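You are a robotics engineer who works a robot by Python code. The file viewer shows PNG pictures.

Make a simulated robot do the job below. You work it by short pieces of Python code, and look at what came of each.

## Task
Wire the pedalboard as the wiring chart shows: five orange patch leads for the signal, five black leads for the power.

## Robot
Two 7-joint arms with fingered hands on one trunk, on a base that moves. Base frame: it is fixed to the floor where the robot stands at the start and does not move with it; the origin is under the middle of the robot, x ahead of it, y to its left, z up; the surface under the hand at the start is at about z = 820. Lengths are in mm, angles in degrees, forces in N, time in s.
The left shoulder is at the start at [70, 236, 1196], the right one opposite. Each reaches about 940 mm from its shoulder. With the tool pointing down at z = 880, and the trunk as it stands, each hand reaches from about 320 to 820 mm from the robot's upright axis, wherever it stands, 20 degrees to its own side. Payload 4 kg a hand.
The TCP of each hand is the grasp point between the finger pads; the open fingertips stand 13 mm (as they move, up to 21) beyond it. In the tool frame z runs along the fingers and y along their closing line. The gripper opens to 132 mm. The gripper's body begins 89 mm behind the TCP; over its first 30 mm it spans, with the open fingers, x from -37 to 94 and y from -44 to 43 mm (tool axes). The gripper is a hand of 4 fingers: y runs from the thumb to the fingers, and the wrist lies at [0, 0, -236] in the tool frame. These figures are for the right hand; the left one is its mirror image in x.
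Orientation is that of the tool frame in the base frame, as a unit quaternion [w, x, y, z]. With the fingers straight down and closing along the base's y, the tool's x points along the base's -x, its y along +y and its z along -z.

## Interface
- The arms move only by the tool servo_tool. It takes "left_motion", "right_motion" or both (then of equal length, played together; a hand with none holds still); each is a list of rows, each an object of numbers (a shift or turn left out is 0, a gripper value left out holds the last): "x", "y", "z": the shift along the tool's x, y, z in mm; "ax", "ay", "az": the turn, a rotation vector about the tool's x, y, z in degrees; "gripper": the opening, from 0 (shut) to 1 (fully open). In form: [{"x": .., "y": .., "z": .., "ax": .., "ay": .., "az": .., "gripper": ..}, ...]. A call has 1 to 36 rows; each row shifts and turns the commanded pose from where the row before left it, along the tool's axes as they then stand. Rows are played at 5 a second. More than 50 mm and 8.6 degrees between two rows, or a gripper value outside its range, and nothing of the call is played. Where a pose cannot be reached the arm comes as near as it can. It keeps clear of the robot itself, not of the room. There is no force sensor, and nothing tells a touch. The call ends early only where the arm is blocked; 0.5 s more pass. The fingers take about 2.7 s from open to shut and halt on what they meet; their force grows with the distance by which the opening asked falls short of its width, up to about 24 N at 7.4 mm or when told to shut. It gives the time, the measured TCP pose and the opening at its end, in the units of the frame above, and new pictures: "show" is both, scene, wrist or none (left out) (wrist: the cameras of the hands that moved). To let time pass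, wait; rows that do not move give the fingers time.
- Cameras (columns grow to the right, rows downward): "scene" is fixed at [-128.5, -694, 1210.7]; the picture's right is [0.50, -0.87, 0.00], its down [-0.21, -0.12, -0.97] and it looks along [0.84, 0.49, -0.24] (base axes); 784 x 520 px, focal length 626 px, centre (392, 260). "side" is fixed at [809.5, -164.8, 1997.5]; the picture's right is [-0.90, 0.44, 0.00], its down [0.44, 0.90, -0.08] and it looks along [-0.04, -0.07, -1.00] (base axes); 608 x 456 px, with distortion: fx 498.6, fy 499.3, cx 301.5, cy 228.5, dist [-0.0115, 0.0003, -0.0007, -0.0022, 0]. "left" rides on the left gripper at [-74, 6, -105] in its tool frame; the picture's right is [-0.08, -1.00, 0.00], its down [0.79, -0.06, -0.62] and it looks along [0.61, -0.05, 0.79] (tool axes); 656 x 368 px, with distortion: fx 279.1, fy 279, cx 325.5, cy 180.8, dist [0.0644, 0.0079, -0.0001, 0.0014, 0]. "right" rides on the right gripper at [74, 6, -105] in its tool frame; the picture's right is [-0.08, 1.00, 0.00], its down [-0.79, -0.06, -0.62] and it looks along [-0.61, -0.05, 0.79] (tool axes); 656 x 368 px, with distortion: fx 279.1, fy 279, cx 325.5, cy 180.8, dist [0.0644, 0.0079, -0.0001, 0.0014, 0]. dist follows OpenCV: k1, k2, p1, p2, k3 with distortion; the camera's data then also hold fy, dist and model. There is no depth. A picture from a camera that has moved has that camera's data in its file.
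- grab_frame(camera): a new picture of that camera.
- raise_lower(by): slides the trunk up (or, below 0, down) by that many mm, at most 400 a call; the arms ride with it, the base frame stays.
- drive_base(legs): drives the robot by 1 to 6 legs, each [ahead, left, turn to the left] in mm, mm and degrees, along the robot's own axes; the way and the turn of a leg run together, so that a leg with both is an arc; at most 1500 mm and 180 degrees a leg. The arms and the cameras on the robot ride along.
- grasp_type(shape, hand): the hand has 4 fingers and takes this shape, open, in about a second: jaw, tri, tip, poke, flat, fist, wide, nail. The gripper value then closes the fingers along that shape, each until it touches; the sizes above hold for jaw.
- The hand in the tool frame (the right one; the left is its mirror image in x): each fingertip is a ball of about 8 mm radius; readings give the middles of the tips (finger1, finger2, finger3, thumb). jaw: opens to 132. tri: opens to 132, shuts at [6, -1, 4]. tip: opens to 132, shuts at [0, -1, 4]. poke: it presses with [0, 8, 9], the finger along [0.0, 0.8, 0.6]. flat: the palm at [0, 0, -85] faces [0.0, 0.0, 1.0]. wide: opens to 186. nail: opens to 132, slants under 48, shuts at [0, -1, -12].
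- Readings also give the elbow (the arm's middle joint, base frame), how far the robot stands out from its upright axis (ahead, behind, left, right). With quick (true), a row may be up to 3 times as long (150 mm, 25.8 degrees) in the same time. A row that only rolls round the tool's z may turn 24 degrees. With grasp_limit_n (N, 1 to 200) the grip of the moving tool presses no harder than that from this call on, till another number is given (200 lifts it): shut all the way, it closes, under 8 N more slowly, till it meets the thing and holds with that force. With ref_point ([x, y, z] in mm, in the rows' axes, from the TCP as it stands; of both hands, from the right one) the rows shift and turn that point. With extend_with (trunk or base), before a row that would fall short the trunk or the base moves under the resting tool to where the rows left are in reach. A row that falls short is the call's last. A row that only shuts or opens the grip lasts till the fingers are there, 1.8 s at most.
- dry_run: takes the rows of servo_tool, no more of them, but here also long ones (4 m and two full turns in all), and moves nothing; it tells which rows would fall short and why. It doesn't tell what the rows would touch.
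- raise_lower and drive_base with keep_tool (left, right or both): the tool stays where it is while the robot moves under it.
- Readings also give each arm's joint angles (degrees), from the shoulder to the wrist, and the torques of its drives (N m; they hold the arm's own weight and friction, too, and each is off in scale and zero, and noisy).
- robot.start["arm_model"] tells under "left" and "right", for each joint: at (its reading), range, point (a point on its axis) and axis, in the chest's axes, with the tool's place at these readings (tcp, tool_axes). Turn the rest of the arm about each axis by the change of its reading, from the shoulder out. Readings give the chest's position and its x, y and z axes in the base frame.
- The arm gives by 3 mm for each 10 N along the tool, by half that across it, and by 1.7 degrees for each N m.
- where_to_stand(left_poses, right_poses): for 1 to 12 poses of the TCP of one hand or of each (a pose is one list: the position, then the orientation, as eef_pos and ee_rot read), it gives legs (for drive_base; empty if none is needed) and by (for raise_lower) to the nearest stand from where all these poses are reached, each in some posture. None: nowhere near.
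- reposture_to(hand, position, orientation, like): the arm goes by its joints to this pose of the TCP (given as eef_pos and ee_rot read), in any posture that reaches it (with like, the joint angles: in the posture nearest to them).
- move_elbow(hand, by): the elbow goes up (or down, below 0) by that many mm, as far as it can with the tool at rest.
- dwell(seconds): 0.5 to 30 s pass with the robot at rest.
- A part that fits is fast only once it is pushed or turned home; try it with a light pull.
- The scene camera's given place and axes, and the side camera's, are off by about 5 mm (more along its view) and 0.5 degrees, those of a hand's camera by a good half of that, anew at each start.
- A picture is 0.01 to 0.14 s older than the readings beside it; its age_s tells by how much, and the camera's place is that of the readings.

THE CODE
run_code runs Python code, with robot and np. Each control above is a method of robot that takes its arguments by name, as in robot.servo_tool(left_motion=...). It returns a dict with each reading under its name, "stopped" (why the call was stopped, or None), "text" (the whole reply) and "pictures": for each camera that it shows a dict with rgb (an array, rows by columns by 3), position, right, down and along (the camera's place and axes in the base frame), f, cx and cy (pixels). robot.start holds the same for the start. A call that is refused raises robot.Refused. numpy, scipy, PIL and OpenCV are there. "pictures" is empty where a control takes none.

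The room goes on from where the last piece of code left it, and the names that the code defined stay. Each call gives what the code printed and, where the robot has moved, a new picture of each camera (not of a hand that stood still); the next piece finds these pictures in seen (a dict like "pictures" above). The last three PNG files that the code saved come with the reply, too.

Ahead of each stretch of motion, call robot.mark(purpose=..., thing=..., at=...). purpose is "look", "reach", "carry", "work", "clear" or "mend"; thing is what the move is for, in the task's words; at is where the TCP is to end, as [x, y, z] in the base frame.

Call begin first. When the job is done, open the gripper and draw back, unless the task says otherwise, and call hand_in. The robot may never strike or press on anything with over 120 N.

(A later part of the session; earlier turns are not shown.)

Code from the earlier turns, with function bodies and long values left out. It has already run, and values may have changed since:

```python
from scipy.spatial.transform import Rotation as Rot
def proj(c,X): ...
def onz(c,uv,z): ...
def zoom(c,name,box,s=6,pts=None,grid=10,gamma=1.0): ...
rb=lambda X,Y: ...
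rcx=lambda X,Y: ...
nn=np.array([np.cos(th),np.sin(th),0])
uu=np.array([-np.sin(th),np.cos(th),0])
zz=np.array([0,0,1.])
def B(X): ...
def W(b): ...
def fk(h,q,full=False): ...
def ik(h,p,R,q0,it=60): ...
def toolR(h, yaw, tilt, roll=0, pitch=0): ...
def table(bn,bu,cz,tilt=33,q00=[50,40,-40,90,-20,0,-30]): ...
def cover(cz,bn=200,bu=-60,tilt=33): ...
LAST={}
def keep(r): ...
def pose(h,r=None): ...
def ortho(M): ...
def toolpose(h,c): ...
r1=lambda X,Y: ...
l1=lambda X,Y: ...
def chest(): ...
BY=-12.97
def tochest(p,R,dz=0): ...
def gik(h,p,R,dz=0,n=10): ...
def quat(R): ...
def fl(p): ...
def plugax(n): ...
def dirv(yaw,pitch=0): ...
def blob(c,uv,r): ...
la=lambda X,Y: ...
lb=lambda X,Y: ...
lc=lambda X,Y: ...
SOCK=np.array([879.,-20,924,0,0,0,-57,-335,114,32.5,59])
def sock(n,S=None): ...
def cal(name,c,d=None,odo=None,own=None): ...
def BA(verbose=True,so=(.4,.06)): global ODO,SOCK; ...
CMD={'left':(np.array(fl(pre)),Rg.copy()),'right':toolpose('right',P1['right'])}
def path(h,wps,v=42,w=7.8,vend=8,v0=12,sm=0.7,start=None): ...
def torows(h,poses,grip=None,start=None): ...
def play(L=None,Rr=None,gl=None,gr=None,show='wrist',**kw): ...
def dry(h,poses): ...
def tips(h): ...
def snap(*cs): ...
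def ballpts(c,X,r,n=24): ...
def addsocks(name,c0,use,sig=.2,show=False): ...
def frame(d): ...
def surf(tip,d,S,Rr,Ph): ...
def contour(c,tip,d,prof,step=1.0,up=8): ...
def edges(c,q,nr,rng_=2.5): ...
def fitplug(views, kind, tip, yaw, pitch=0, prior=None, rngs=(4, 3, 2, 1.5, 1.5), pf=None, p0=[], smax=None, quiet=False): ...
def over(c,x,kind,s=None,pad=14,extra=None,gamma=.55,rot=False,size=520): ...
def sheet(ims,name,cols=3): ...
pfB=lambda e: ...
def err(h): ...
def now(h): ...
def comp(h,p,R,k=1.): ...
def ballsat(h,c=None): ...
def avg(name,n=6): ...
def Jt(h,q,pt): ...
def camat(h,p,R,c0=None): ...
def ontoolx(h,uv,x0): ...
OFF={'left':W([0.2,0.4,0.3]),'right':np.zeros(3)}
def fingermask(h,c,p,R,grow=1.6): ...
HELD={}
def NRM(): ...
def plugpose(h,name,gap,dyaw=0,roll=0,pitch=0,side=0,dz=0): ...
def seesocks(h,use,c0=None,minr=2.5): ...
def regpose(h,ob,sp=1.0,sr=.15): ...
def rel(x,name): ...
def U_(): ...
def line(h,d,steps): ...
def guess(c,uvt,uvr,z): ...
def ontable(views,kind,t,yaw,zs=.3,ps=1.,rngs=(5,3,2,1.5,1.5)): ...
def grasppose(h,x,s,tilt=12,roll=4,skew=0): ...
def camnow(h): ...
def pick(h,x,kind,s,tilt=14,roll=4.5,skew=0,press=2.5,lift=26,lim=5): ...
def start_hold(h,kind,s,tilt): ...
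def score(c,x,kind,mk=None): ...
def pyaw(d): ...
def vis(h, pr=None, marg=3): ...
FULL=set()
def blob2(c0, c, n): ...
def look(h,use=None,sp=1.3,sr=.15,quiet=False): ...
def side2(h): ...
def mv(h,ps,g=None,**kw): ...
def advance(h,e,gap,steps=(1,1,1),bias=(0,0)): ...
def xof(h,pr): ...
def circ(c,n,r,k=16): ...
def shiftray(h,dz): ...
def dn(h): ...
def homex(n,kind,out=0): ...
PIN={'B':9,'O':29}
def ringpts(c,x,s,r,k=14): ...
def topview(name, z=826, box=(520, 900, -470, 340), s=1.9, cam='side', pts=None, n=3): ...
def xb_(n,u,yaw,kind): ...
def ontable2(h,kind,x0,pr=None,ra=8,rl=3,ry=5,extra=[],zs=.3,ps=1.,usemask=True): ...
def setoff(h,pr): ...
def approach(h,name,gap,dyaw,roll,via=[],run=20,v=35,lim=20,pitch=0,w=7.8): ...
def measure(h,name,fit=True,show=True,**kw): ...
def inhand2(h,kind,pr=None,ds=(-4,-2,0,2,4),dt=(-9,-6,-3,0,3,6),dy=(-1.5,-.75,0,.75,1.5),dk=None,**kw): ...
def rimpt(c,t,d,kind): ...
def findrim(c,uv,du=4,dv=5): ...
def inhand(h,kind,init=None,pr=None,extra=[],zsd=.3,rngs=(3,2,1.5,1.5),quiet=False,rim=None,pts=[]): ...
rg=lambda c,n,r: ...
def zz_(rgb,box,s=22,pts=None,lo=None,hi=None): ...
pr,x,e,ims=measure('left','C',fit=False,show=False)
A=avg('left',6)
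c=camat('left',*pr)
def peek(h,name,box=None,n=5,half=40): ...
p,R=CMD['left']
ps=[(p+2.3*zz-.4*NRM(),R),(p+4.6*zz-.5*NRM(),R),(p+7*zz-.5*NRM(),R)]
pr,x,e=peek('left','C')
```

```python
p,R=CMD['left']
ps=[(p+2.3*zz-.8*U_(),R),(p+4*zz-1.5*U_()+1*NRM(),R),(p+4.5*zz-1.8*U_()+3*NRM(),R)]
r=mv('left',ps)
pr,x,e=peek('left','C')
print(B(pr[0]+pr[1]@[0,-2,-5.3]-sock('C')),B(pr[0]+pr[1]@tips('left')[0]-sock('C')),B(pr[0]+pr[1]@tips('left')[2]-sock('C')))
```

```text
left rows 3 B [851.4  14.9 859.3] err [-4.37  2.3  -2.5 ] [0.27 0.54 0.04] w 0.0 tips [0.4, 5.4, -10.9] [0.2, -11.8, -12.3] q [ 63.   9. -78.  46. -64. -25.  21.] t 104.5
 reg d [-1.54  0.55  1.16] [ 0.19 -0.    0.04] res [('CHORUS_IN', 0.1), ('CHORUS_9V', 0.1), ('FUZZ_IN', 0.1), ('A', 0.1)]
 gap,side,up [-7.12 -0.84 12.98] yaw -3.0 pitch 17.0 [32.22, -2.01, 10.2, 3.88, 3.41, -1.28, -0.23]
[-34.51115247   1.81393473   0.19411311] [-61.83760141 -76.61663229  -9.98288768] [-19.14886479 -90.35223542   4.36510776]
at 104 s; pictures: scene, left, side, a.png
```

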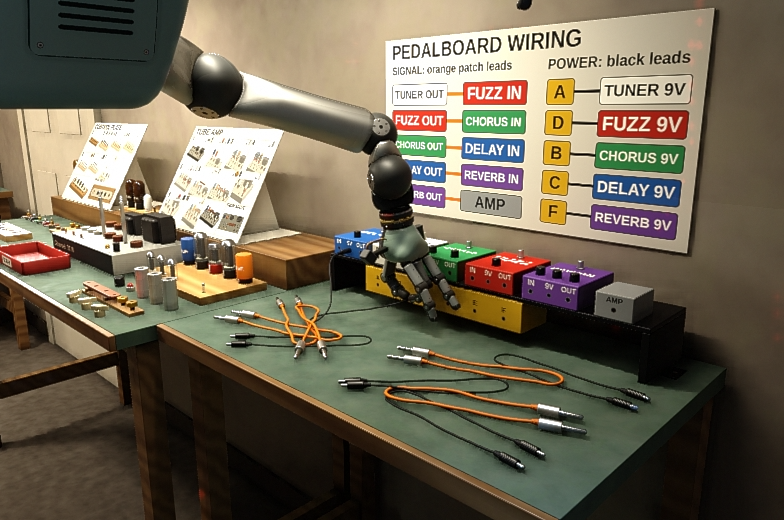

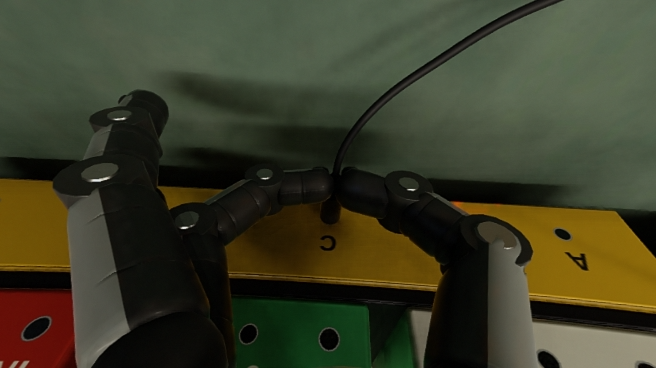

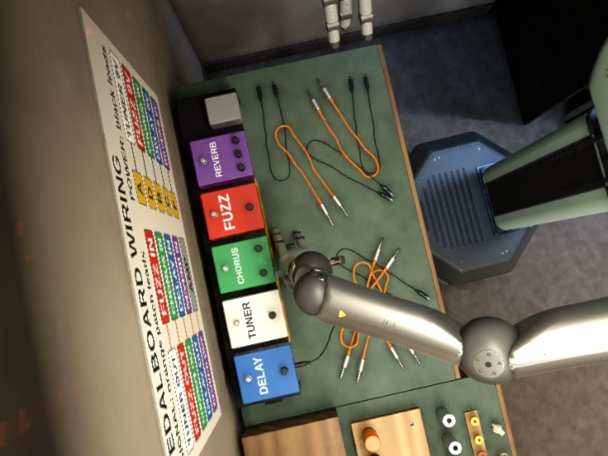

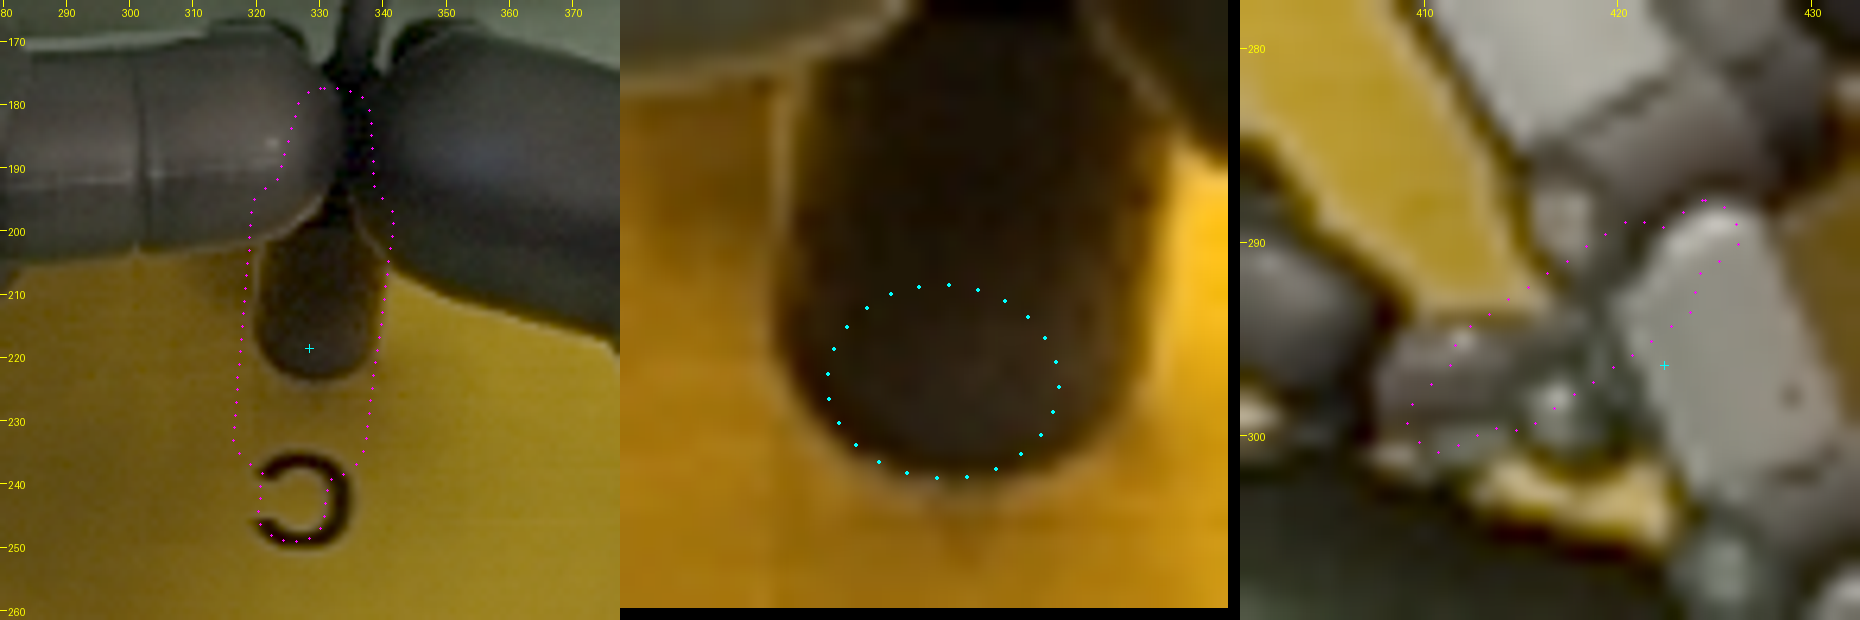

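```python
p,R=CMD['left']
ps=[(p-.7*U_()+2.2*NRM()-.2*zz,R),(p-1*U_()+4.5*NRM()-.3*zz,R)]
r=mv('left',ps)
def outfit(h,name,kind,pr,n=5,show=True):
    c=camat(h,*pr);c['rgb']=avg(h,n)['rgb'];mk=fingermask(h,c,*pr)
    ims=[over(c,homex(name,kind,o),kind,size=460,gamma=.5,pad=4) for o in (0,1.5,3)]
    if show: sheet(ims,'a.png')
    return ims
pr,ob=look('left');setoff('left',pr);print(LAST['left_joint torques'])
ims=outfit('left','C','B',pr)
print(B(pr[0]+pr[1]@[0,-2,-5.3]-sock('C')),B(pr[0]+pr[1]@tips('left')[2]-sock('C')))
```

```text
left rows 2 B [854.8  13.5 859. ] err [-5.45  1.94 -2.48] [0.18 0.6  0.08] w 0.0 tips [0.4, 5.4, -10.9] [0.2, -11.8, -12.3] q [ 63.   8. -78.  44. -63. -24.  20.] t 105.1
 reg d [-0.36 -0.06 -0.39] [0.17 0.03 0.1 ] res [('CHORUS_IN', 0.1), ('CHORUS_9V', 0.0), ('FUZZ_IN', 0.0), ('A', 0.1)]
[33.2, -1.96, 10.6, 4.98, 3.98, -1.36, -0.17]
[-30.38657341   0.6921604   -0.50055955] [-14.92309072 -91.45589334   3.69668884]
at 105 s; pictures: scene, left, side, a.png
```

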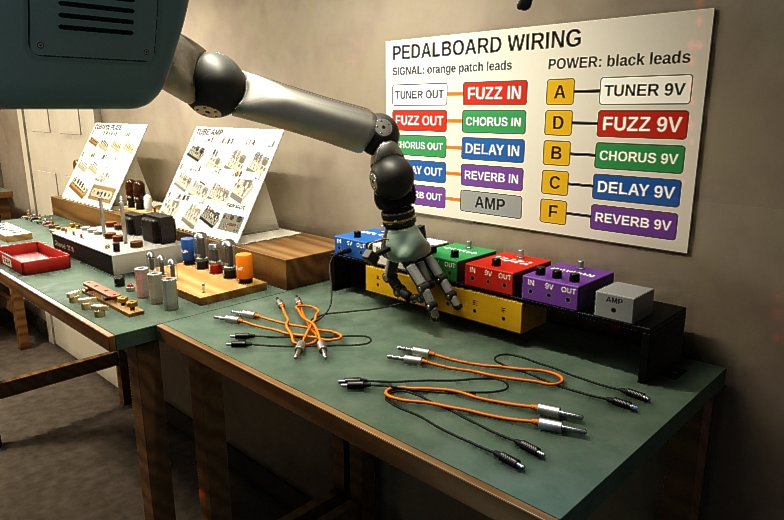

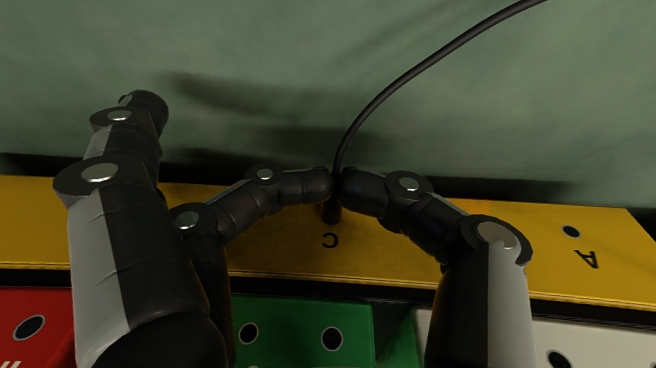

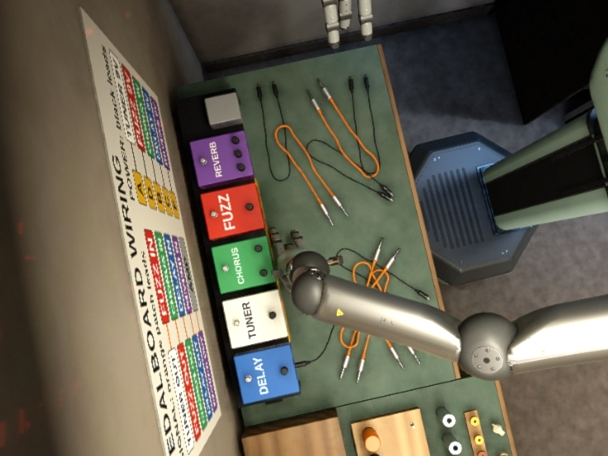

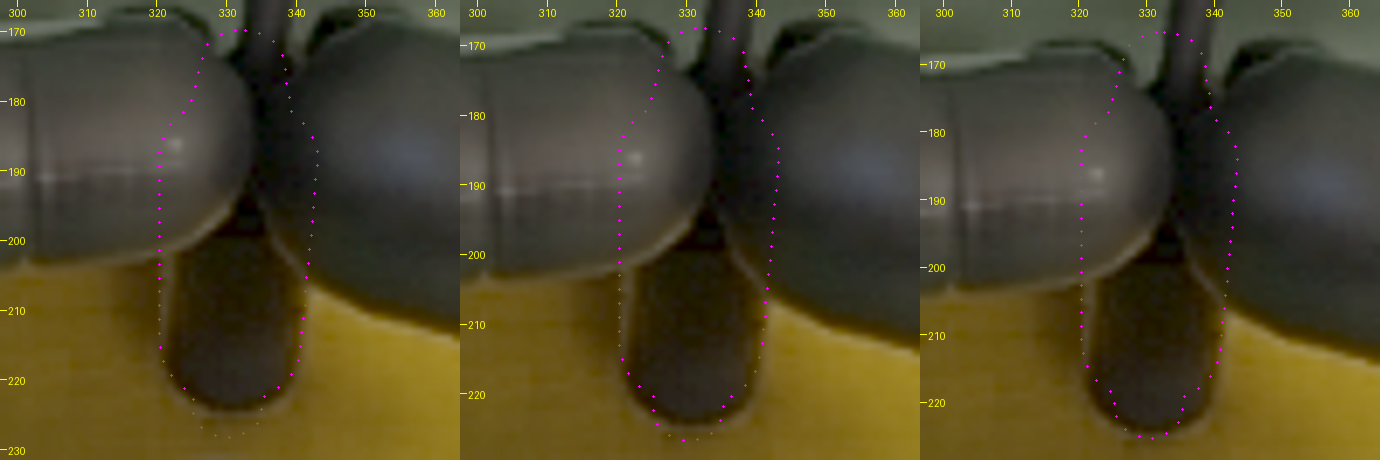

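```python
p,R=CMD['left'];pr0=pr
r=mv('left',[(p+2.2*NRM(),R)])
pr,ob=look('left');setoff('left',pr);print(LAST['left_joint torques'])
ims=outfit('left','C','B',pr)
print(B(pr[0]+pr[1]@[0,-2,-5.3]-sock('C')),B(pr[0]-pr0[0]))
```

```text
left rows 1 B [854.9  13.4 858.7] err [-7.59  1.85 -2.74] [0.21 0.57 0.04] w 0.0 tips [0.4, 5.4, -10.9] [0.2, -11.8, -12.3] q [ 63.   8. -78.  43. -63. -24.  20.] t 105.5
 reg d [-2.19 -0.13 -0.22] [ 0.19 -0.01  0.03] res [('CHORUS_IN', 0.1), ('CHORUS_9V', 0.1), ('A', 0.1)]
[34.18, -2.3, 11.12, 4.23, 4.62, -1.45, -0.29]
[-30.37566802   0.52962847  -0.71601076] [ 0.01194911 -0.16140196 -0.21580602]
at 105 s; pictures: scene, side, a.png
```

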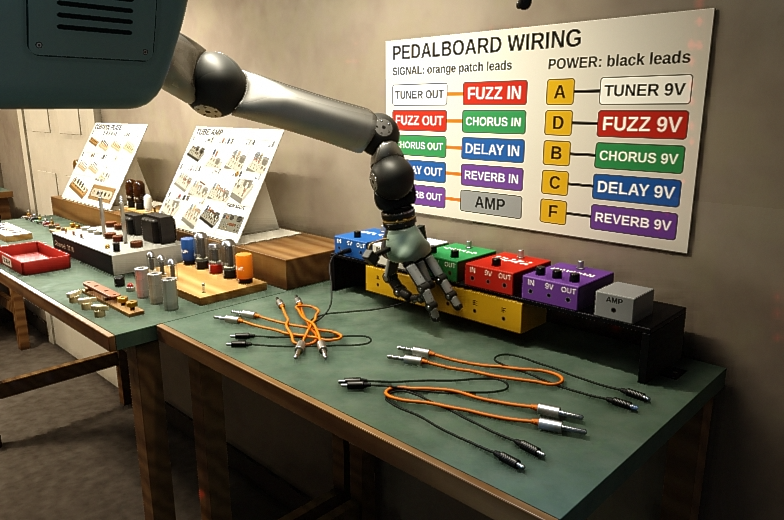

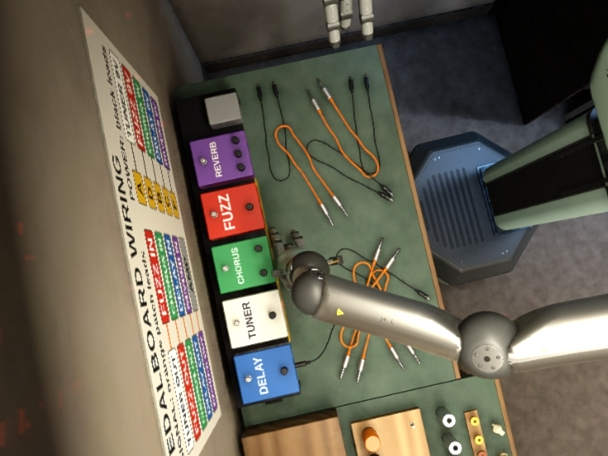

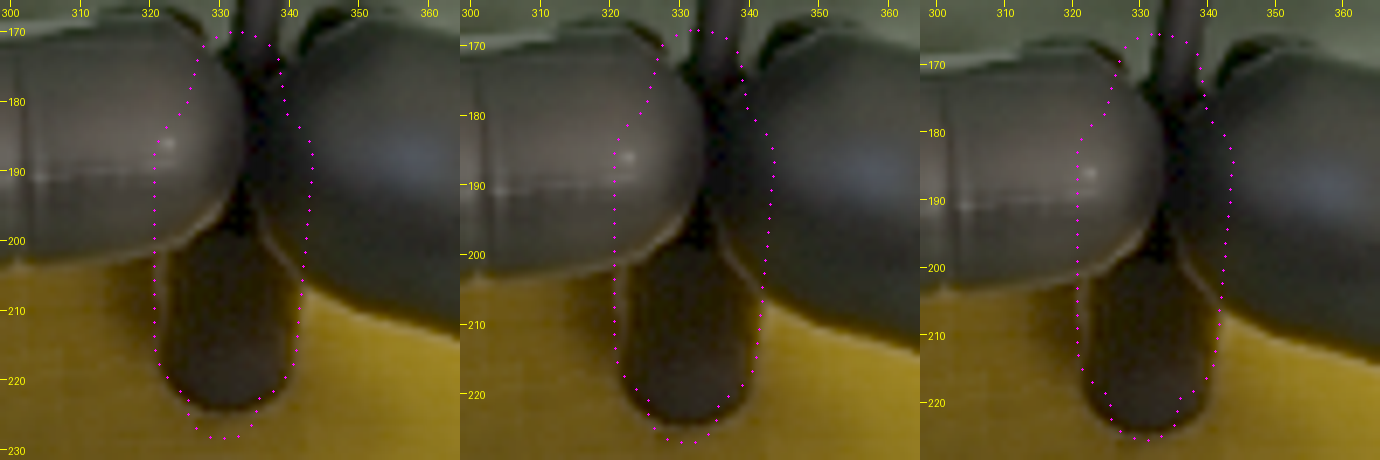

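```python
FULL.add('C')
print({k:v for k,v in LAST.items() if k not in('pictures','text')})
print(B(np.array(LAST['right_eef_pos'])) if 'right_eef_pos' in LAST else '')
for h in('left','right'): print(h,[(j['range']) for j in robot.start['arm_model'][h]['joints']] if 'joints' in robot.start['arm_model'][h] else robot.start['arm_model'][h])
```

```text
{'stopped': None, 'clock': 105.5, 'left_eef_pos': [836.7, -181.8, 858.7], 'left_ee_rot': [0.038, 0.985, -0.15, 0.081], 'left_gripper_width': 0.0, 'left_shape': 'nail', 'left_fingertips': [[-23.4, 77.7, 4.8], [0.4, 5.4, -10.9], [22.0, 88.8, -0.9], [0.2, -11.8, -12.3]], 'left_joint angles': [63.2, 7.5, -78.3, 42.8, -63.3, -24.3, 20.1], 'left_joint torques': [34.18, -2.3, 11.12, 4.23, 4.62, -1.45, -0.29], 'left_elbow': [604.4, 55.2, 1247.4], 'right_eef_pos': [588.7, -518.8, 1329.1], 'right_ee_rot': [0.001, 0.109, 0.994, 0.001], 'right_gripper_width': 131.8, 'right_shape': 'tip', 'right_fingertips': [[23.1, 103.5, -12.5], [-0.2, 74.6, 4.3], [-23.5, 103.5, -12.0], [0.2, -76.4, 4.0]], 'right_joint angles': [-21.0, 145.9, 30.3, 104.2, -69.6, 47.5, 49.3], 'right_joint torques': [19.41, 5.77, 5.53, -4.5, 0.05, 0.12, 0.04], 'right_elbow': [283.1, -552.4, 1660.8], 'trunk travel left (down, up)': [-875.0, 65.0], 'robot x, y, heading': [176.9, -105.1, -12.6], 'stands out': [684.0, 288.0, 328.0, 501.0], 'chest position': [181.4, -104.3, 1395.0], 'chest axes': [[0.9761, -0.2173, -0.002], [0.2173, 0.9761, 0.0005], [0.0019, -0.001, 1.0]], 'arm_model': {'left': {'at': [132.37, 12.76, -114.82, 81.86, -83.69, 42.37, -117.76], 'range': [[-66.0, 170.0], [-23.0, 147.0], [-147.0, 147.0], [2.0, 144.0], [-84.0, 84.0], [-115.0, 115.0], [-172.0, 172.0]], 'point': [[65.9, 163.3, 0.4], [65.9, 236.5, 0.3], [140.7, 259.6, 69.0], [328.9, 285.6, 224.0], [497.5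, 59.7, 223.5], [544.7, 84.3, 165.8], [545.0, 84.2, 110.8]], 'axis': [[0.0, -1.0, 0.0008], [-0.6765, 0.0006, 0.7365], [-0.7183, -0.2214, -0.6596], [0.5457, 0.4088, -0.7315], [-0.6499, -0.3445, -0.6774], [-0.4658, 0.8849, -0.0032], [-0.0056, 0.0006, 1.0]], 'slides': [False, False, False, False, False, False, False], 'tcp': [546.0, 84.1, -70.6], 'tool_axes': [[-1.0, -0.0001, -0.0056], [-0.0001, 1.0, -0.0006], [0.0056, -0.0006, -1.0]]}, 'right': {'at': [-21.04, 145.82, 30.47, 104.25, -69.74, 47.41, 49.32], 'range': [[-66.0, 170.0], [-23.0, 147.0], [-147.0, 147.0], [2.0, 144.0], [-84.0, 84.0], [-115.0, 115.0], [-172.0, 172.0]], 'point': [[65.9, -161.3, 0.6], [65.9, -234.5, 0.7], [96.6, -293.0, 81.3], [196.6, -416.3, 268.1], [438.5, -277.5, 226.9], [482.6, -315.2, 174.1], [483.0, -315.3, 119.1]], 'axis': [[0.0, -1.0, 0.0008], [-0.9346, 0.0003, 0.3558], [0.2944, -0.5612, 0.7736], [-0.3016, 0.7136, 0.6324], [0.5085, -0.4406, 0.7398], [0.6522, 0.758, 0.0032], [0.0061, -0.001, -1.0]], 'slides': [False, False, False, False, False, False, False], 'tcp': [484.1, -315.5, -62.2], 'tool_axes': [[-1.0, 0.0004, -0.0061], [0.0004, 1.0, -0.001], [0.0061, -0.001, -1.0]]}}, "left joints allow a turn about the tool's z of": [240.0, -270.0]}
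[ 690.12082816 -373.43590151 1329.1       ]
left {'at': [132.37, 12.76, -114.82, 81.86, -83.69, 42.37, -117.76], 'range': [[-66.0, 170.0], [-23.0, 147.0], [-147.0, 147.0], [2.0, 144.0], [-84.0, 84.0], [-115.0, 115.0], [-172.0, 172.0]], 'point': [[65.9, 163.3, 0.4], [65.9, 236.5, 0.3], [140.7, 259.6, 69.0], [328.9, 285.6, 224.0], [497.5, 59.7, 223.5], [544.7, 84.3, 165.8], [545.0, 84.2, 110.8]], 'axis': [[0.0, -1.0, 0.0008], [-0.6765, 0.0006, 0.7365], [-0.7183, -0.2214, -0.6596], [0.5457, 0.4088, -0.7315], [-0.6499, -0.3445, -0.6774], [-0.4658, 0.8849, -0.0032], [-0.0056, 0.0006, 1.0]], 'slides': [False, False, False, False, False, False, False], 'tcp': [546.0, 84.1, -70.6], 'tool_axes': [[-1.0, -0.0001, -0.0056], [-0.0001, 1.0, -0.0006], [0.0056, -0.0006, -1.0]]}
right {'at': [-21.04, 145.82, 30.47, 104.25, -69.74, 47.41, 49.32], 'range': [[-66.0, 170.0], [-23.0, 147.0], [-147.0, 147.0], [2.0, 144.0], [-84.0, 84.0], [-115.0, 115.0], [-172.0, 172.0]], 'point': [[65.9, -161.3, 0.6], [65.9, -234.5, 0.7], [96.6, -293.0, 81.3], [196.6, -416.3, 268.1], [438.5, -277.5, 226.9], [482.6, -315.2, 174.1], [483.0, -315.3, 119.1]], 'axis': [[0.0, -1.0, 0.0008], [-0.9346, 0.0003, 0.3558], [0.2944, -0.5612, 0.7736], [-0.3016, 0.7136, 0.6324], [0.5085, -0.4406, 0.7398], [0.6522, 0.758, 0.0032], [0.0061, -0.001, -1.0]], 'slides': [False, False, False, False, False, False, False], 'tcp': [484.1, -315.5, -62.2], 'tool_axes': [[-1.0, 0.0004, -0.0061], [0.0004, 1.0, -0.001], [0.0061, -0.001, -1.0]]}
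at 105 s; pictures: none, as the robot has not moved
```

```python
def handpts(h,w=18,droop=0):
    fx=1 if h=='left' else -1;o=w/2;P_=[]
    def chain(pts,rs,tag):
        pts=np.array(pts,float)
        for i in range(len(pts)-1):
            for t in np.linspace(0,1,6): P_.append((pts[i]*(1-t)+pts[i+1]*t,rs[i]*(1-t)+rs[i+1]*t,tag))
    chain([[0,7+o,-12],[0,33+o,-20],[0,52+o*.6,-48],[0,30,-88]],[8,10,11,12],'finger')
    chain([[0,-9-o,-12],[0,-35-o,-20],[0,-53-o*.6,-48],[0,-30,-88]],[8.5,11,12,14],'thumb')
    tip=[np.array([102,-12]),np.array([90,-2]),np.array([78,4])][droop];dip=[np.array([84,-36]),np.array([78,-29]),np.array([73,-25])][droop];pip=[np.array([62,-62]),np.array([60,-58]),np.array([58,-55])][droop]
    for sx,tag in((23,'idleF'),(-23,'idleR')): chain([[sx*fx,*tip],[sx*fx,*dip],[sx*fx,*pip],[sx*fx,30,-88]],[8,10,11,12],tag)
    for x_ in(-31,31):
        for y_ in(-35,0,35):
            for z_ in(-88,-110,-135): P_.append((np.array([x_,y_,z_]),8,'palm'))
    for y_ in(-12,12):
        for z_ in(-105,-126): P_.append((np.array([52*fx,y_,z_]),4,'box'))
    for y_ in(-15,25): P_.append((np.array([-78*fx,y_,-112]),18,'cam'))
    return np.array([p[0] for p in P_]),np.array([p[1] for p in P_]),[p[2] for p in P_]
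BOXES={'supply':(884.6,1000,-201,160,848,897),'deck':(884,1010,-410,280,896,906),'legR':(884,1010,-408,-396,821,896),'legL':(884,1010,262,280,821,896),'pedals':(884.6,1000,-298,268,906,947),'amp':(884.6,960,-385,-320,906,947),'knobs':(893,1000,-298,268,947,960),'table':(535,1030,-480,1500,700,821)}
def BB(P_):
    # board coordinates with the small yaw of the board taken out
    q=np.atleast_2d(B(P_)).copy();q[:,0]-=-np.tan(np.radians(SOCK[3]))*q[:,1];return q
def clear(h,p,R,w=18,droop=0,n=4,skip=()):
    P_,r_,tg=handpts(h,w,droop);X=p+P_@R.T;q=BB(X);o={}
    for k,b in BOXES.items():
        lo=np.array(b[::2]);hi=np.array(b[1::2]);d=np.linalg.norm(np.maximum(np.maximum(lo-q,q-hi),0),axis=1)+np.minimum(np.max(np.maximum(lo-q,q-hi),1),0)-r_
        for i in range(len(d)):
            if k=='table' and tg[i] in('finger','thumb'): continue
            o[(k,tg[i])]=min(o.get((k,tg[i]),1e9),d[i])
    for nm_ in FULL:
        if nm_ in skip: continue
        Bk=len(nm_)==1 or nm_.endswith('9V');v=X-sock(nm_);a=-v@NRM();rad=np.linalg.norm(v+a[:,None]*NRM(),axis=1)
        for L_,rr in ([(23,5.1),(32,3.5)] if Bk else [(28,6.7),(37,4.5)]):
            d=np.hypot(np.maximum(a-L_,0),np.maximum(rad-rr,0))+np.minimum(np.maximum(a-L_,rad-rr),0)-r_
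            for i in range(len(d)): o[(nm_,tg[i])]=min(o.get((nm_,tg[i]),1e9),d[i])
    return [(k,round(float(v),1)) for k,v in sorted(o.items(),key=lambda a:a[1])[:n]]
print(B(sock('AMP')),B(sock('DELAY_IN')),BB(sock('AMP')),BB(sock('DELAY_IN')),BB(sock('A')))
print('now',clear('left',*pr,w=0,droop=1,skip=('C',)))
OFF['left']=np.zeros(3)
for nm_,xx in(('B1a',xb_(830,-432,-92,'B')),('B1b',xb_(793,-431,-87,'B'))):
    for h in('left','right'):
        for sk in(0,-20,20):
            tp,Rg=grasppose(h,xx,30,10,4,sk);print(nm_,h,sk,clear(h,tp,Rg,n=3))
def basemove(p,R,dn_,du,dth):
    o=np.r_[LAST['robot x, y, heading'][:2],0];Rz=Rot.from_euler('z',-dth,degrees=True).as_matrix()
    return o+Rz@(p-o-dn_*nn-du*uu),Rz@R
start_hold_keep=HELD['left']
def sockpose(h,name,s,tilt,roll,dyaw=0,gap=None,kind=None):
    kind=kind or ('B' if len(name)==1 or name.endswith('9V') else 'O');gap=-PIN[kind] if gap is None else gap
    R=toolR(h,BY+SOCK[3]+dyaw,tilt,roll);g=sock(name)-(gap+s)*NRM();return g-R@np.array([0,-1.5,-6]),R
ps_=[grasppose('left',xb_(830,-432,-92,'B'),30,10,4,0),sockpose('left','F',39,10,3,-4),sockpose('left','REVERB_9V',28,8,35)]
for du,dth,dz in[(-200,0,0),(-250,0,0),(-300,0,0),(-200,0,-100),(-250,0,-100),(-150,-15,-100),(-100,-25,-100),(-200,-15,0),(-150,-25,0),(-250,0,-200)]:
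    o=[gik('left',*basemove(p,R,0,du,dth),dz) for p,R in ps_];print(du,dth,dz,[(round(a[1],1),round(a[3])) for a in o],o[0][0].round(),o[2][0].round())
```

```text
[ 880.15812124 -351.80515545  921.82226137] [888.1516397  249.05928984 921.82226137] [[ 884.83831329 -351.80515545  921.82226137]] [[884.83831329 249.05928984 921.82226137]] [[884.69825315 134.39073394 864.10406594]]
now [(('pedals', 'palm'), 4.5), (('supply', 'idleF'), 5.0), (('deck', 'idleF'), 6.5), (('knobs', 'box'), 7.2)]
B1a left 0 [(('legR', 'thumb'), -14.4), (('deck', 'thumb'), -5.7), (('amp', 'palm'), -3.1)]
B1a left -20 [(('amp', 'cam'), -19.5), (('amp', 'palm'), -15.0), (('legR', 'thumb'), -11.2)]
B1a left 20 [(('deck', 'palm'), -2.8), (('deck', 'thumb'), -0.4), (('legR', 'thumb'), 0.8)]
B1a right 0 [(('legR', 'finger'), -13.3), (('deck', 'idleF'), -5.9), (('deck', 'idleR'), -4.9)]
B1a right -20 [(('amp', 'cam'), -19.4), (('legR', 'idleR'), -16.0), (('deck', 'idleR'), -9.8)]
B1a right 20 [(('legR', 'idleF'), -12.8), (('deck', 'idleF'), -10.5), (('legR', 'finger'), 2.2)]
B1b left 0 [(('table', 'idleR'), 4.9), (('table', 'idleF'), 12.9), (('legR', 'thumb'), 16.3)]
B1b left -20 [(('table', 'idleR'), 4.9), (('table', 'idleF'), 12.9), (('legR', 'thumb'), 16.0)]
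B1b left 20 [(('table', 'idleR'), 4.9), (('table', 'idleF'), 12.9), (('legR', 'thumb'), 31.1)]
B1b right 0 [(('legR', 'idleF'), -2.7), (('table', 'idleR'), 4.9), (('table', 'idleF'), 12.9)]
B1b right -20 [(('legR', 'idleR'), -14.3), (('table', 'idleR'), 4.9), (('table', 'idleF'), 12.9)]
B1b right 20 [(('legR', 'idleF'), 1.8), (('table', 'idleR'), 4.9), (('table', 'idleF'), 12.9)]
-200 0 0 [(np.float64(70.8), 0), (np.float64(0.0), 26), (np.float64(0.0), 36)] [  56.  -23.   -5.    5.   -1.  -63. -155.] [ 67.  17. -88.  52. -48.  12.  33.]
-250 0 0 [(np.float64(26.2), 0), (np.float64(0.0), 28), (np.float64(0.0), 35)] [  57.  -23.   -3.    4.   -2.  -64. -159.] [ 68.  22. -88.  54. -49.  14.  31.]
-300 0 0 [(np.float64(9.9), 2), (np.float64(0.0), 28), (np.float64(0.0), 35)] [  57.  -19.   -2.    4.   -6.  -64. -159.] [ 68.  27. -89.  54. -49.  18.  28.]
-200 0 -100 [(np.float64(67.5), 0), (np.float64(0.0), 18), (np.float64(0.0), 32)] [  59.  -23.   -4.   14.   -5.  -76. -151.] [ 77.  23. -89.  66. -52.  12.  44.]
-250 0 -100 [(np.float64(0.0), 3), (np.float64(0.0), 19), (np.float64(0.0), 31)] [  58.  -20.   -9.   18.  -35.  -77. -127.] [ 78.  28. -90.  68. -53.  15.  42.]
-150 -15 -100 [(np.float64(0.0), 11), (np.float64(0.0), 18), (np.float64(0.0), 34)] [  57.  -12.   -9.   22.  -48.  -74. -105.] [ 73.  42. -85.  83. -50.   4.  53.]
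-100 -25 -100 [(np.float64(0.0), 18), (np.float64(0.0), 18), (np.float64(0.0), 36)] [  80.   -5. -122.   27.  -57.   30.  -24.] [ 70.  52. -82.  90. -48.  -1.  59.]
-200 -15 0 [(np.float64(0.0), 13), (np.float64(0.0), 28), (np.float64(0.0), 41)] [  51.  -10.   -8.   18.  -26.  -66. -130.] [ 61.  43. -83.  74. -43.   6.  41.]
-150 -25 0 [(np.float64(0.0), 21), (np.float64(0.0), 27), (np.float64(0.0), 45)] [  49.   -2.  -11.   23.  -42.  -64. -108.] [ 57.  53. -80.  83. -39.   1.  47.]
-250 0 -200 [(np.float64(0.0), 4), (np.float64(0.0), 16), (np.float64(0.0), 28)] [  93.  -19. -134.   33.  -54.   47.  -25.] [ 90.  31. -93.  75. -56.  19.  51.]
at 105 s; pictures: none, as the robot has not moved
```

```python
def release(h,unload=5,dz=0,g=18,up=None,ends=[],thing=''):
    p,R=CMD[h];p1=p-unload*NRM()+dz*zz;d=dn(h)
    robot.mark(purpose='clear',thing=thing,at=(ends[-1][0] if ends else p1).tolist())
    K,G=side2(h)
    play(**{K:[(p1,R),(p1,R)],G:[None,g]},show='none')
    ps=path(h,[(p1-16*d-5*NRM(),R),(p1-32*d-28*NRM(),R)]+ends,v0=6,vend=14)
    return mv(h,ps)
p,R=CMD['left']
Re=toolR('left',BY-25,10,4)
pe=W(np.array([765.,5,1000]))
r=release('left',5.5,-1.5,ends=[(pe,Re)],thing='black power lead in supply socket C')
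topview('t.png')
zoom(avg('scene',4),'a.png',[330,225,470,335],8,gamma=.7)
```

```text
left rows 6 B [766.6   8.2 997.8] err [ 1.58  3.2  -2.16] [ 0.03 -0.26  0.24] w 17.5 tips [-0.5, 17.0, -11.2] [0.1, -19.0, -12.0] q [ 80.  25. -90.  90. -75. -13.  37.] t 108.7
at 109 s; pictures: scene, left, side, t.png, a.png
```

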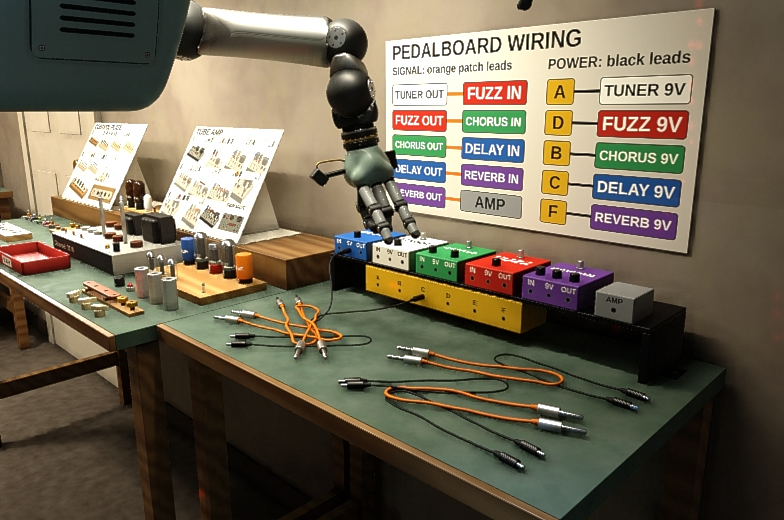

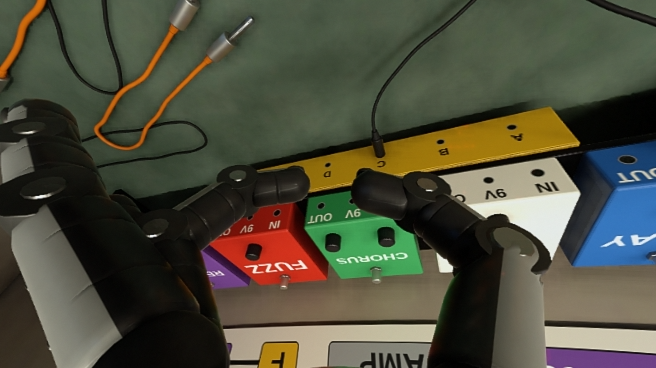

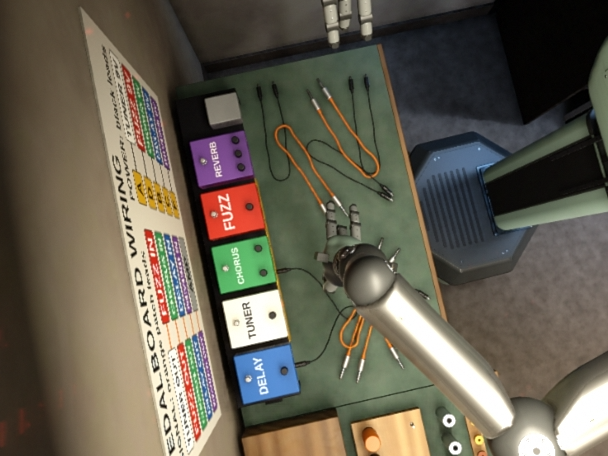

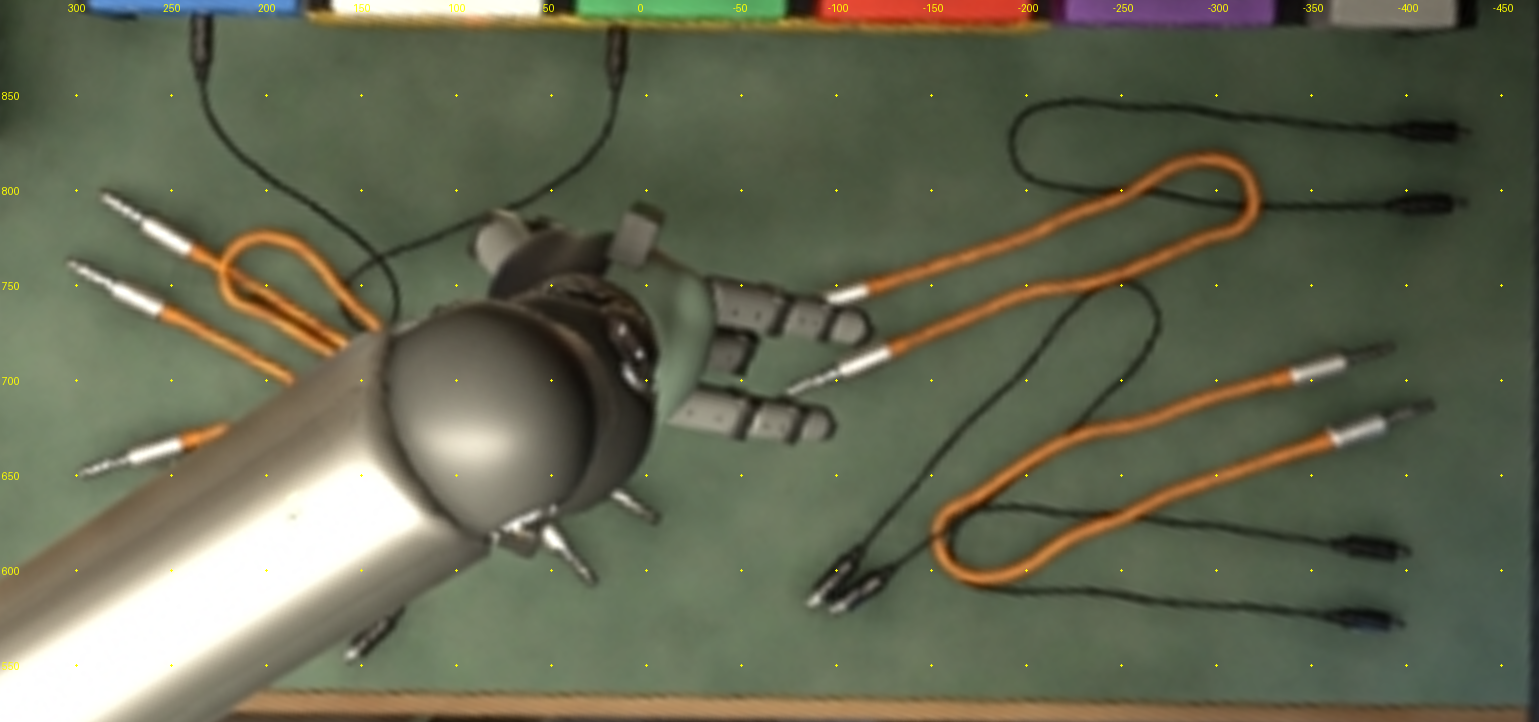

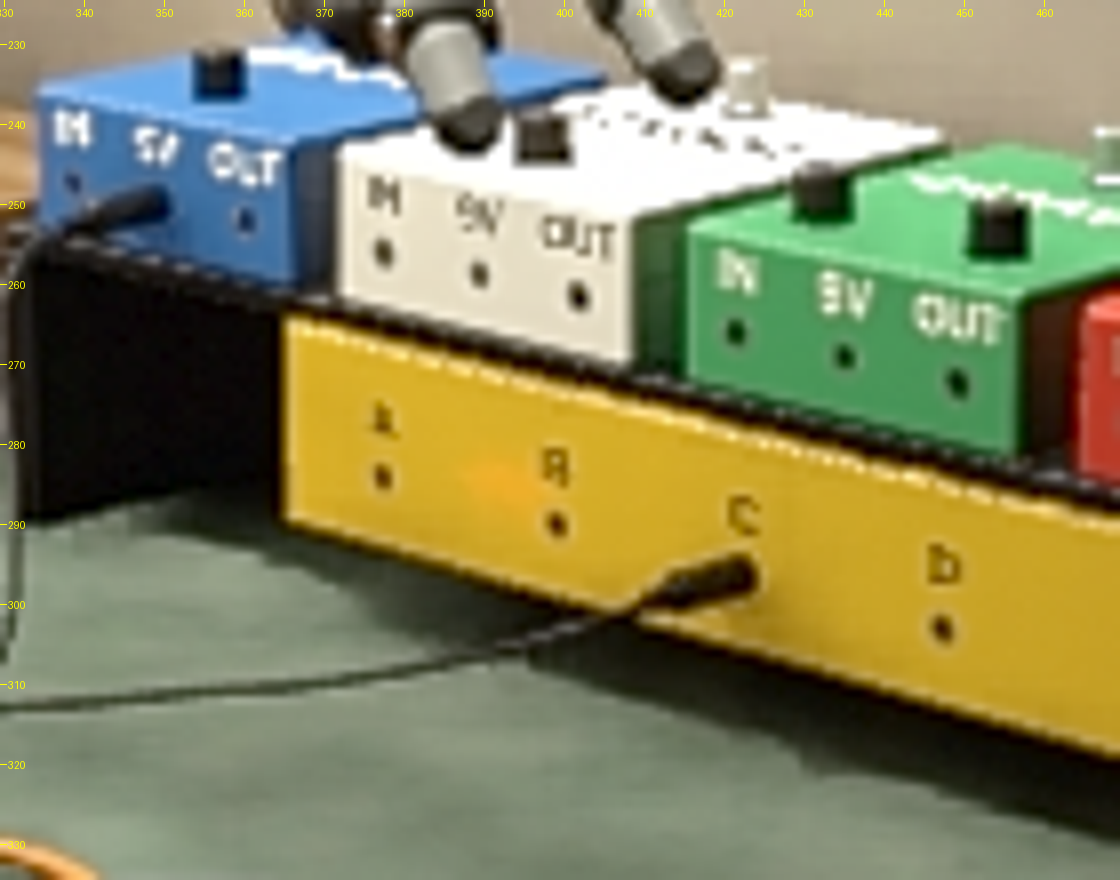

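```python
c=cal('side',avg('side',4))
zoom(c,'a.png',[330,0,608,300],4,gamma=.45,grid=20)
for uv in[(492,8),(530,135),(450,130),(410,165),(410,250),(465,283),(300,62),(440,30)]:
    print(uv,[B(onz(c,uv,z)).round() for z in(0,250,500)])
```

```text
(492, 8) [array([[-194., -851.,    0.]]), array([[ -66., -742.,  250.]]), array([[  62., -632.,  500.]])]
(530, 135) [array([[-206., -294.,   -0.]]), array([[ -77., -255.,  250.]]), array([[  53., -215.,  500.]])]
(450, 130) [array([[ 109., -388.,    0.]]), array([[ 199., -337.,  250.]]), array([[ 289., -286.,  500.]])]
(410, 165) [array([[ 304., -285.,    0.]]), array([[ 370., -247.,  250.]]), array([[ 435., -208.,  500.]])]
(410, 250) [array([[388.,  49.,   0.]]), array([[443.,  46., 250.]]), array([[498.,  42., 500.]])]
(465, 283) [array([[206., 227.,  -0.]]), array([[284., 201., 250.]]), array([[361., 175., 500.]])]
(300, 62) [array([[ 641., -805.,    0.]]), array([[ 665., -701.,  250.]]), array([[ 688., -597.,  500.]])]
(440, 30) [array([[  43., -807.,    0.]]), array([[ 141., -703.,  250.]]), array([[ 239., -599.,  500.]])]
at 109 s; pictures: a.png
```

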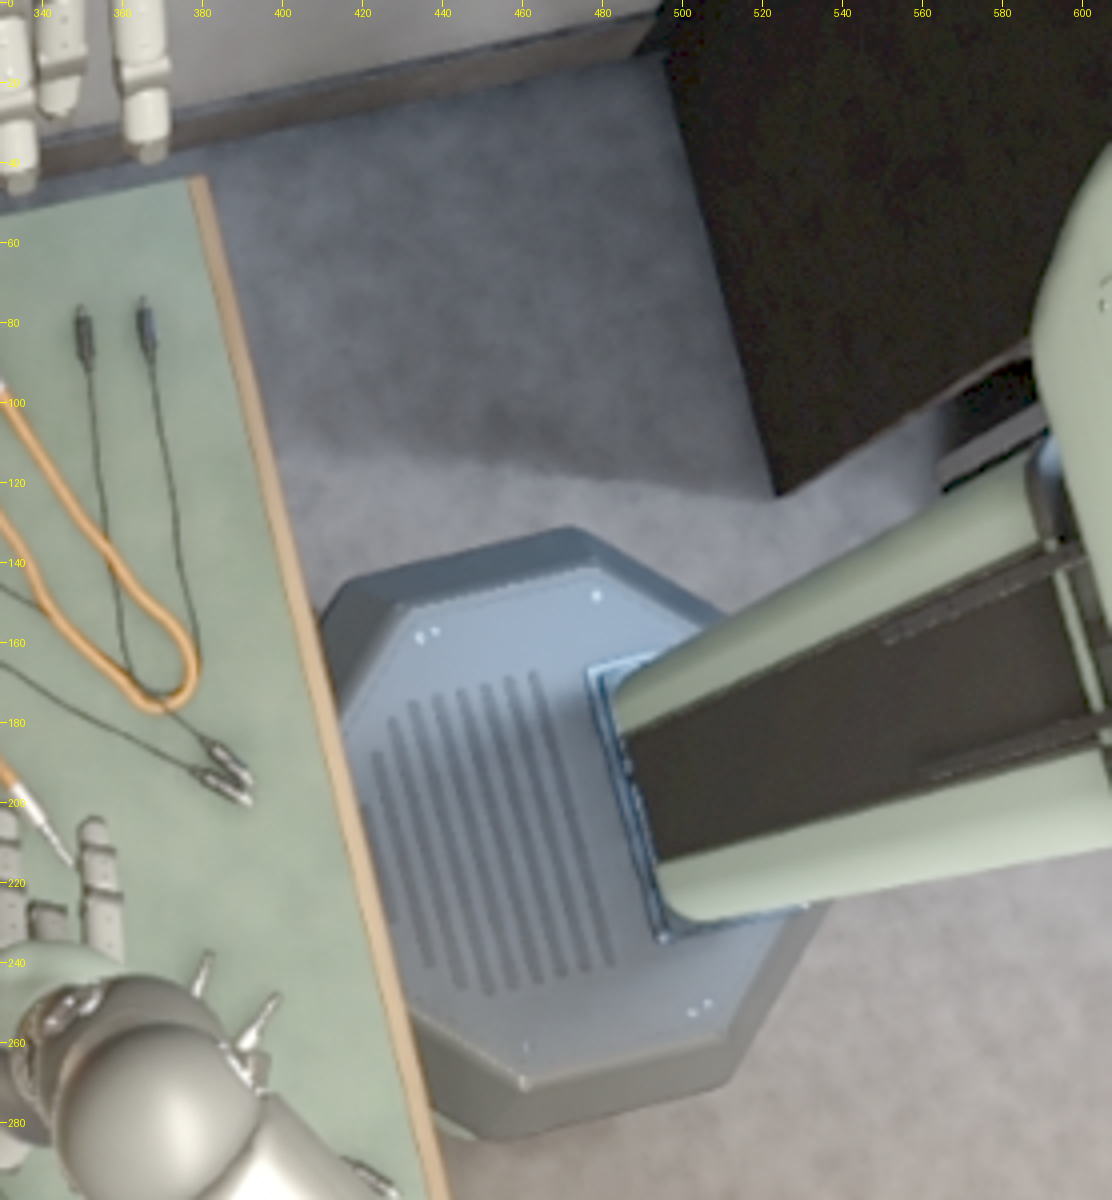

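```python
ps_=[grasppose('left',xb_(830,-432,-92,'B'),30,10,4,20),grasppose('left',xb_(793,-431,-87,'B'),37,10,4,0),sockpose('left','F',39,10,3,-4),sockpose('left','REVERB_9V',28,8,35)]
for dn_,du,dth,dz in[(20,-160,-21,0),(-10,-160,-21,0),(20,-160,-21,-60),(-10,-160,-21,-60)]:
    o=[gik('left',*basemove(p,R,dn_,du,dth),dz) for p,R in ps_];print(dn_,du,dth,dz,[(round(float(a[1]),1),round(a[3])) for a in o],o[0][0].round(),o[1][0].round())
def resync(h,r=None):
    r=r or LAST;q=r[h+'_ee_rot'];CMD[h]=(np.array(r[h+'_eef_pos'],float),Rot.from_quat([q[1],q[2],q[3],q[0]]).as_matrix());OFF[h]=np.zeros(3)
def drive(leg):
    x0=np.array(LAST['robot x, y, heading']);c0=np.array(LAST['chest position']);A0=np.array(LAST['chest axes']).T
    r=keep(robot.drive_base(legs=[leg]));x1=np.array(r['robot x, y, heading']);c1=np.array(r['chest position']);A1=np.array(r['chest axes']).T
    Rd=Rot.from_matrix(A1@A0.T).as_matrix()
    for h in('left','right'):
        if h in CMD: CMD[h]=(c1+Rd@(CMD[h][0]-c0),Rd@CMD[h][1]);OFF[h]=np.zeros(3);print(h,'cmd-read',B(CMD[h][0]-np.array(r[h+'_eef_pos'])).round(1),B(np.array(r[h+'_eef_pos'])).round())
    print(r['stopped'],'base',B(np.r_[x1[:2],0]).round(1),x1[2]-BY,r['clock']);return r
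robot.mark(purpose='reach',thing='black power lead for F and REVERB 9V',at=ps_[1][0].tolist())
r=drive([25,-160,-21])
print(r['text'][:300])
```

```text
20 -160 -21 0 [(0.0, 23), (0.0, 24), (0.0, 25), (0.0, 44)] [ 53.  -0. -42.  26. -59. -42. -58.] [ 65.   6. -94.  44. -60.  -4. -31.]
-10 -160 -21 0 [(0.0, 18), (0.0, 23), (0.0, 29), (0.0, 43)] [ 48.  -5. -14.  24. -36. -62. -94.] [  66.   -0. -100.   29.  -59.    6.  -36.]
20 -160 -21 -60 [(0.0, 22), (0.0, 21), (0.0, 20), (0.0, 39)] [ 72.   7. -97.  46. -62.  -1. -13.] [ 72.  11. -99.  58. -63.  -1. -21.]
-10 -160 -21 -60 [(0.0, 23), (0.0, 21), (0.0, 20), (0.0, 38)] [  73.    1. -102.   30.  -61.    8.  -19.] [ 73.   8. -99.  47. -63.   3. -27.]
left cmd-read [-1.9 -2.   0.1] [ 748. -361.  998.]
right cmd-read [-2.2  1.   0.3] [ 540. -690. 1328.]
None base [ 193.4 -220.1    0. ] -21.03 110.8
clock: 110.8
left_eef_pos: [648.2, -519.5, 998.5]
left_ee_rot: [0.072, 0.868, -0.488, 0.059]
left_gripper_width: 17.5
left_shape: nail
left_fingertips: [[-23.1, 102.1, -11.5], [-0.5, 17.0, -11.2], [23.1, 98.2, -9.0], [0.1, -19.0, -12.0]]
left_joint angles: [80.0, 25.1, -90.3, 89.7, -74.7, -12.3, 37.
at 111 s; pictures: scene, right, left, side
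```

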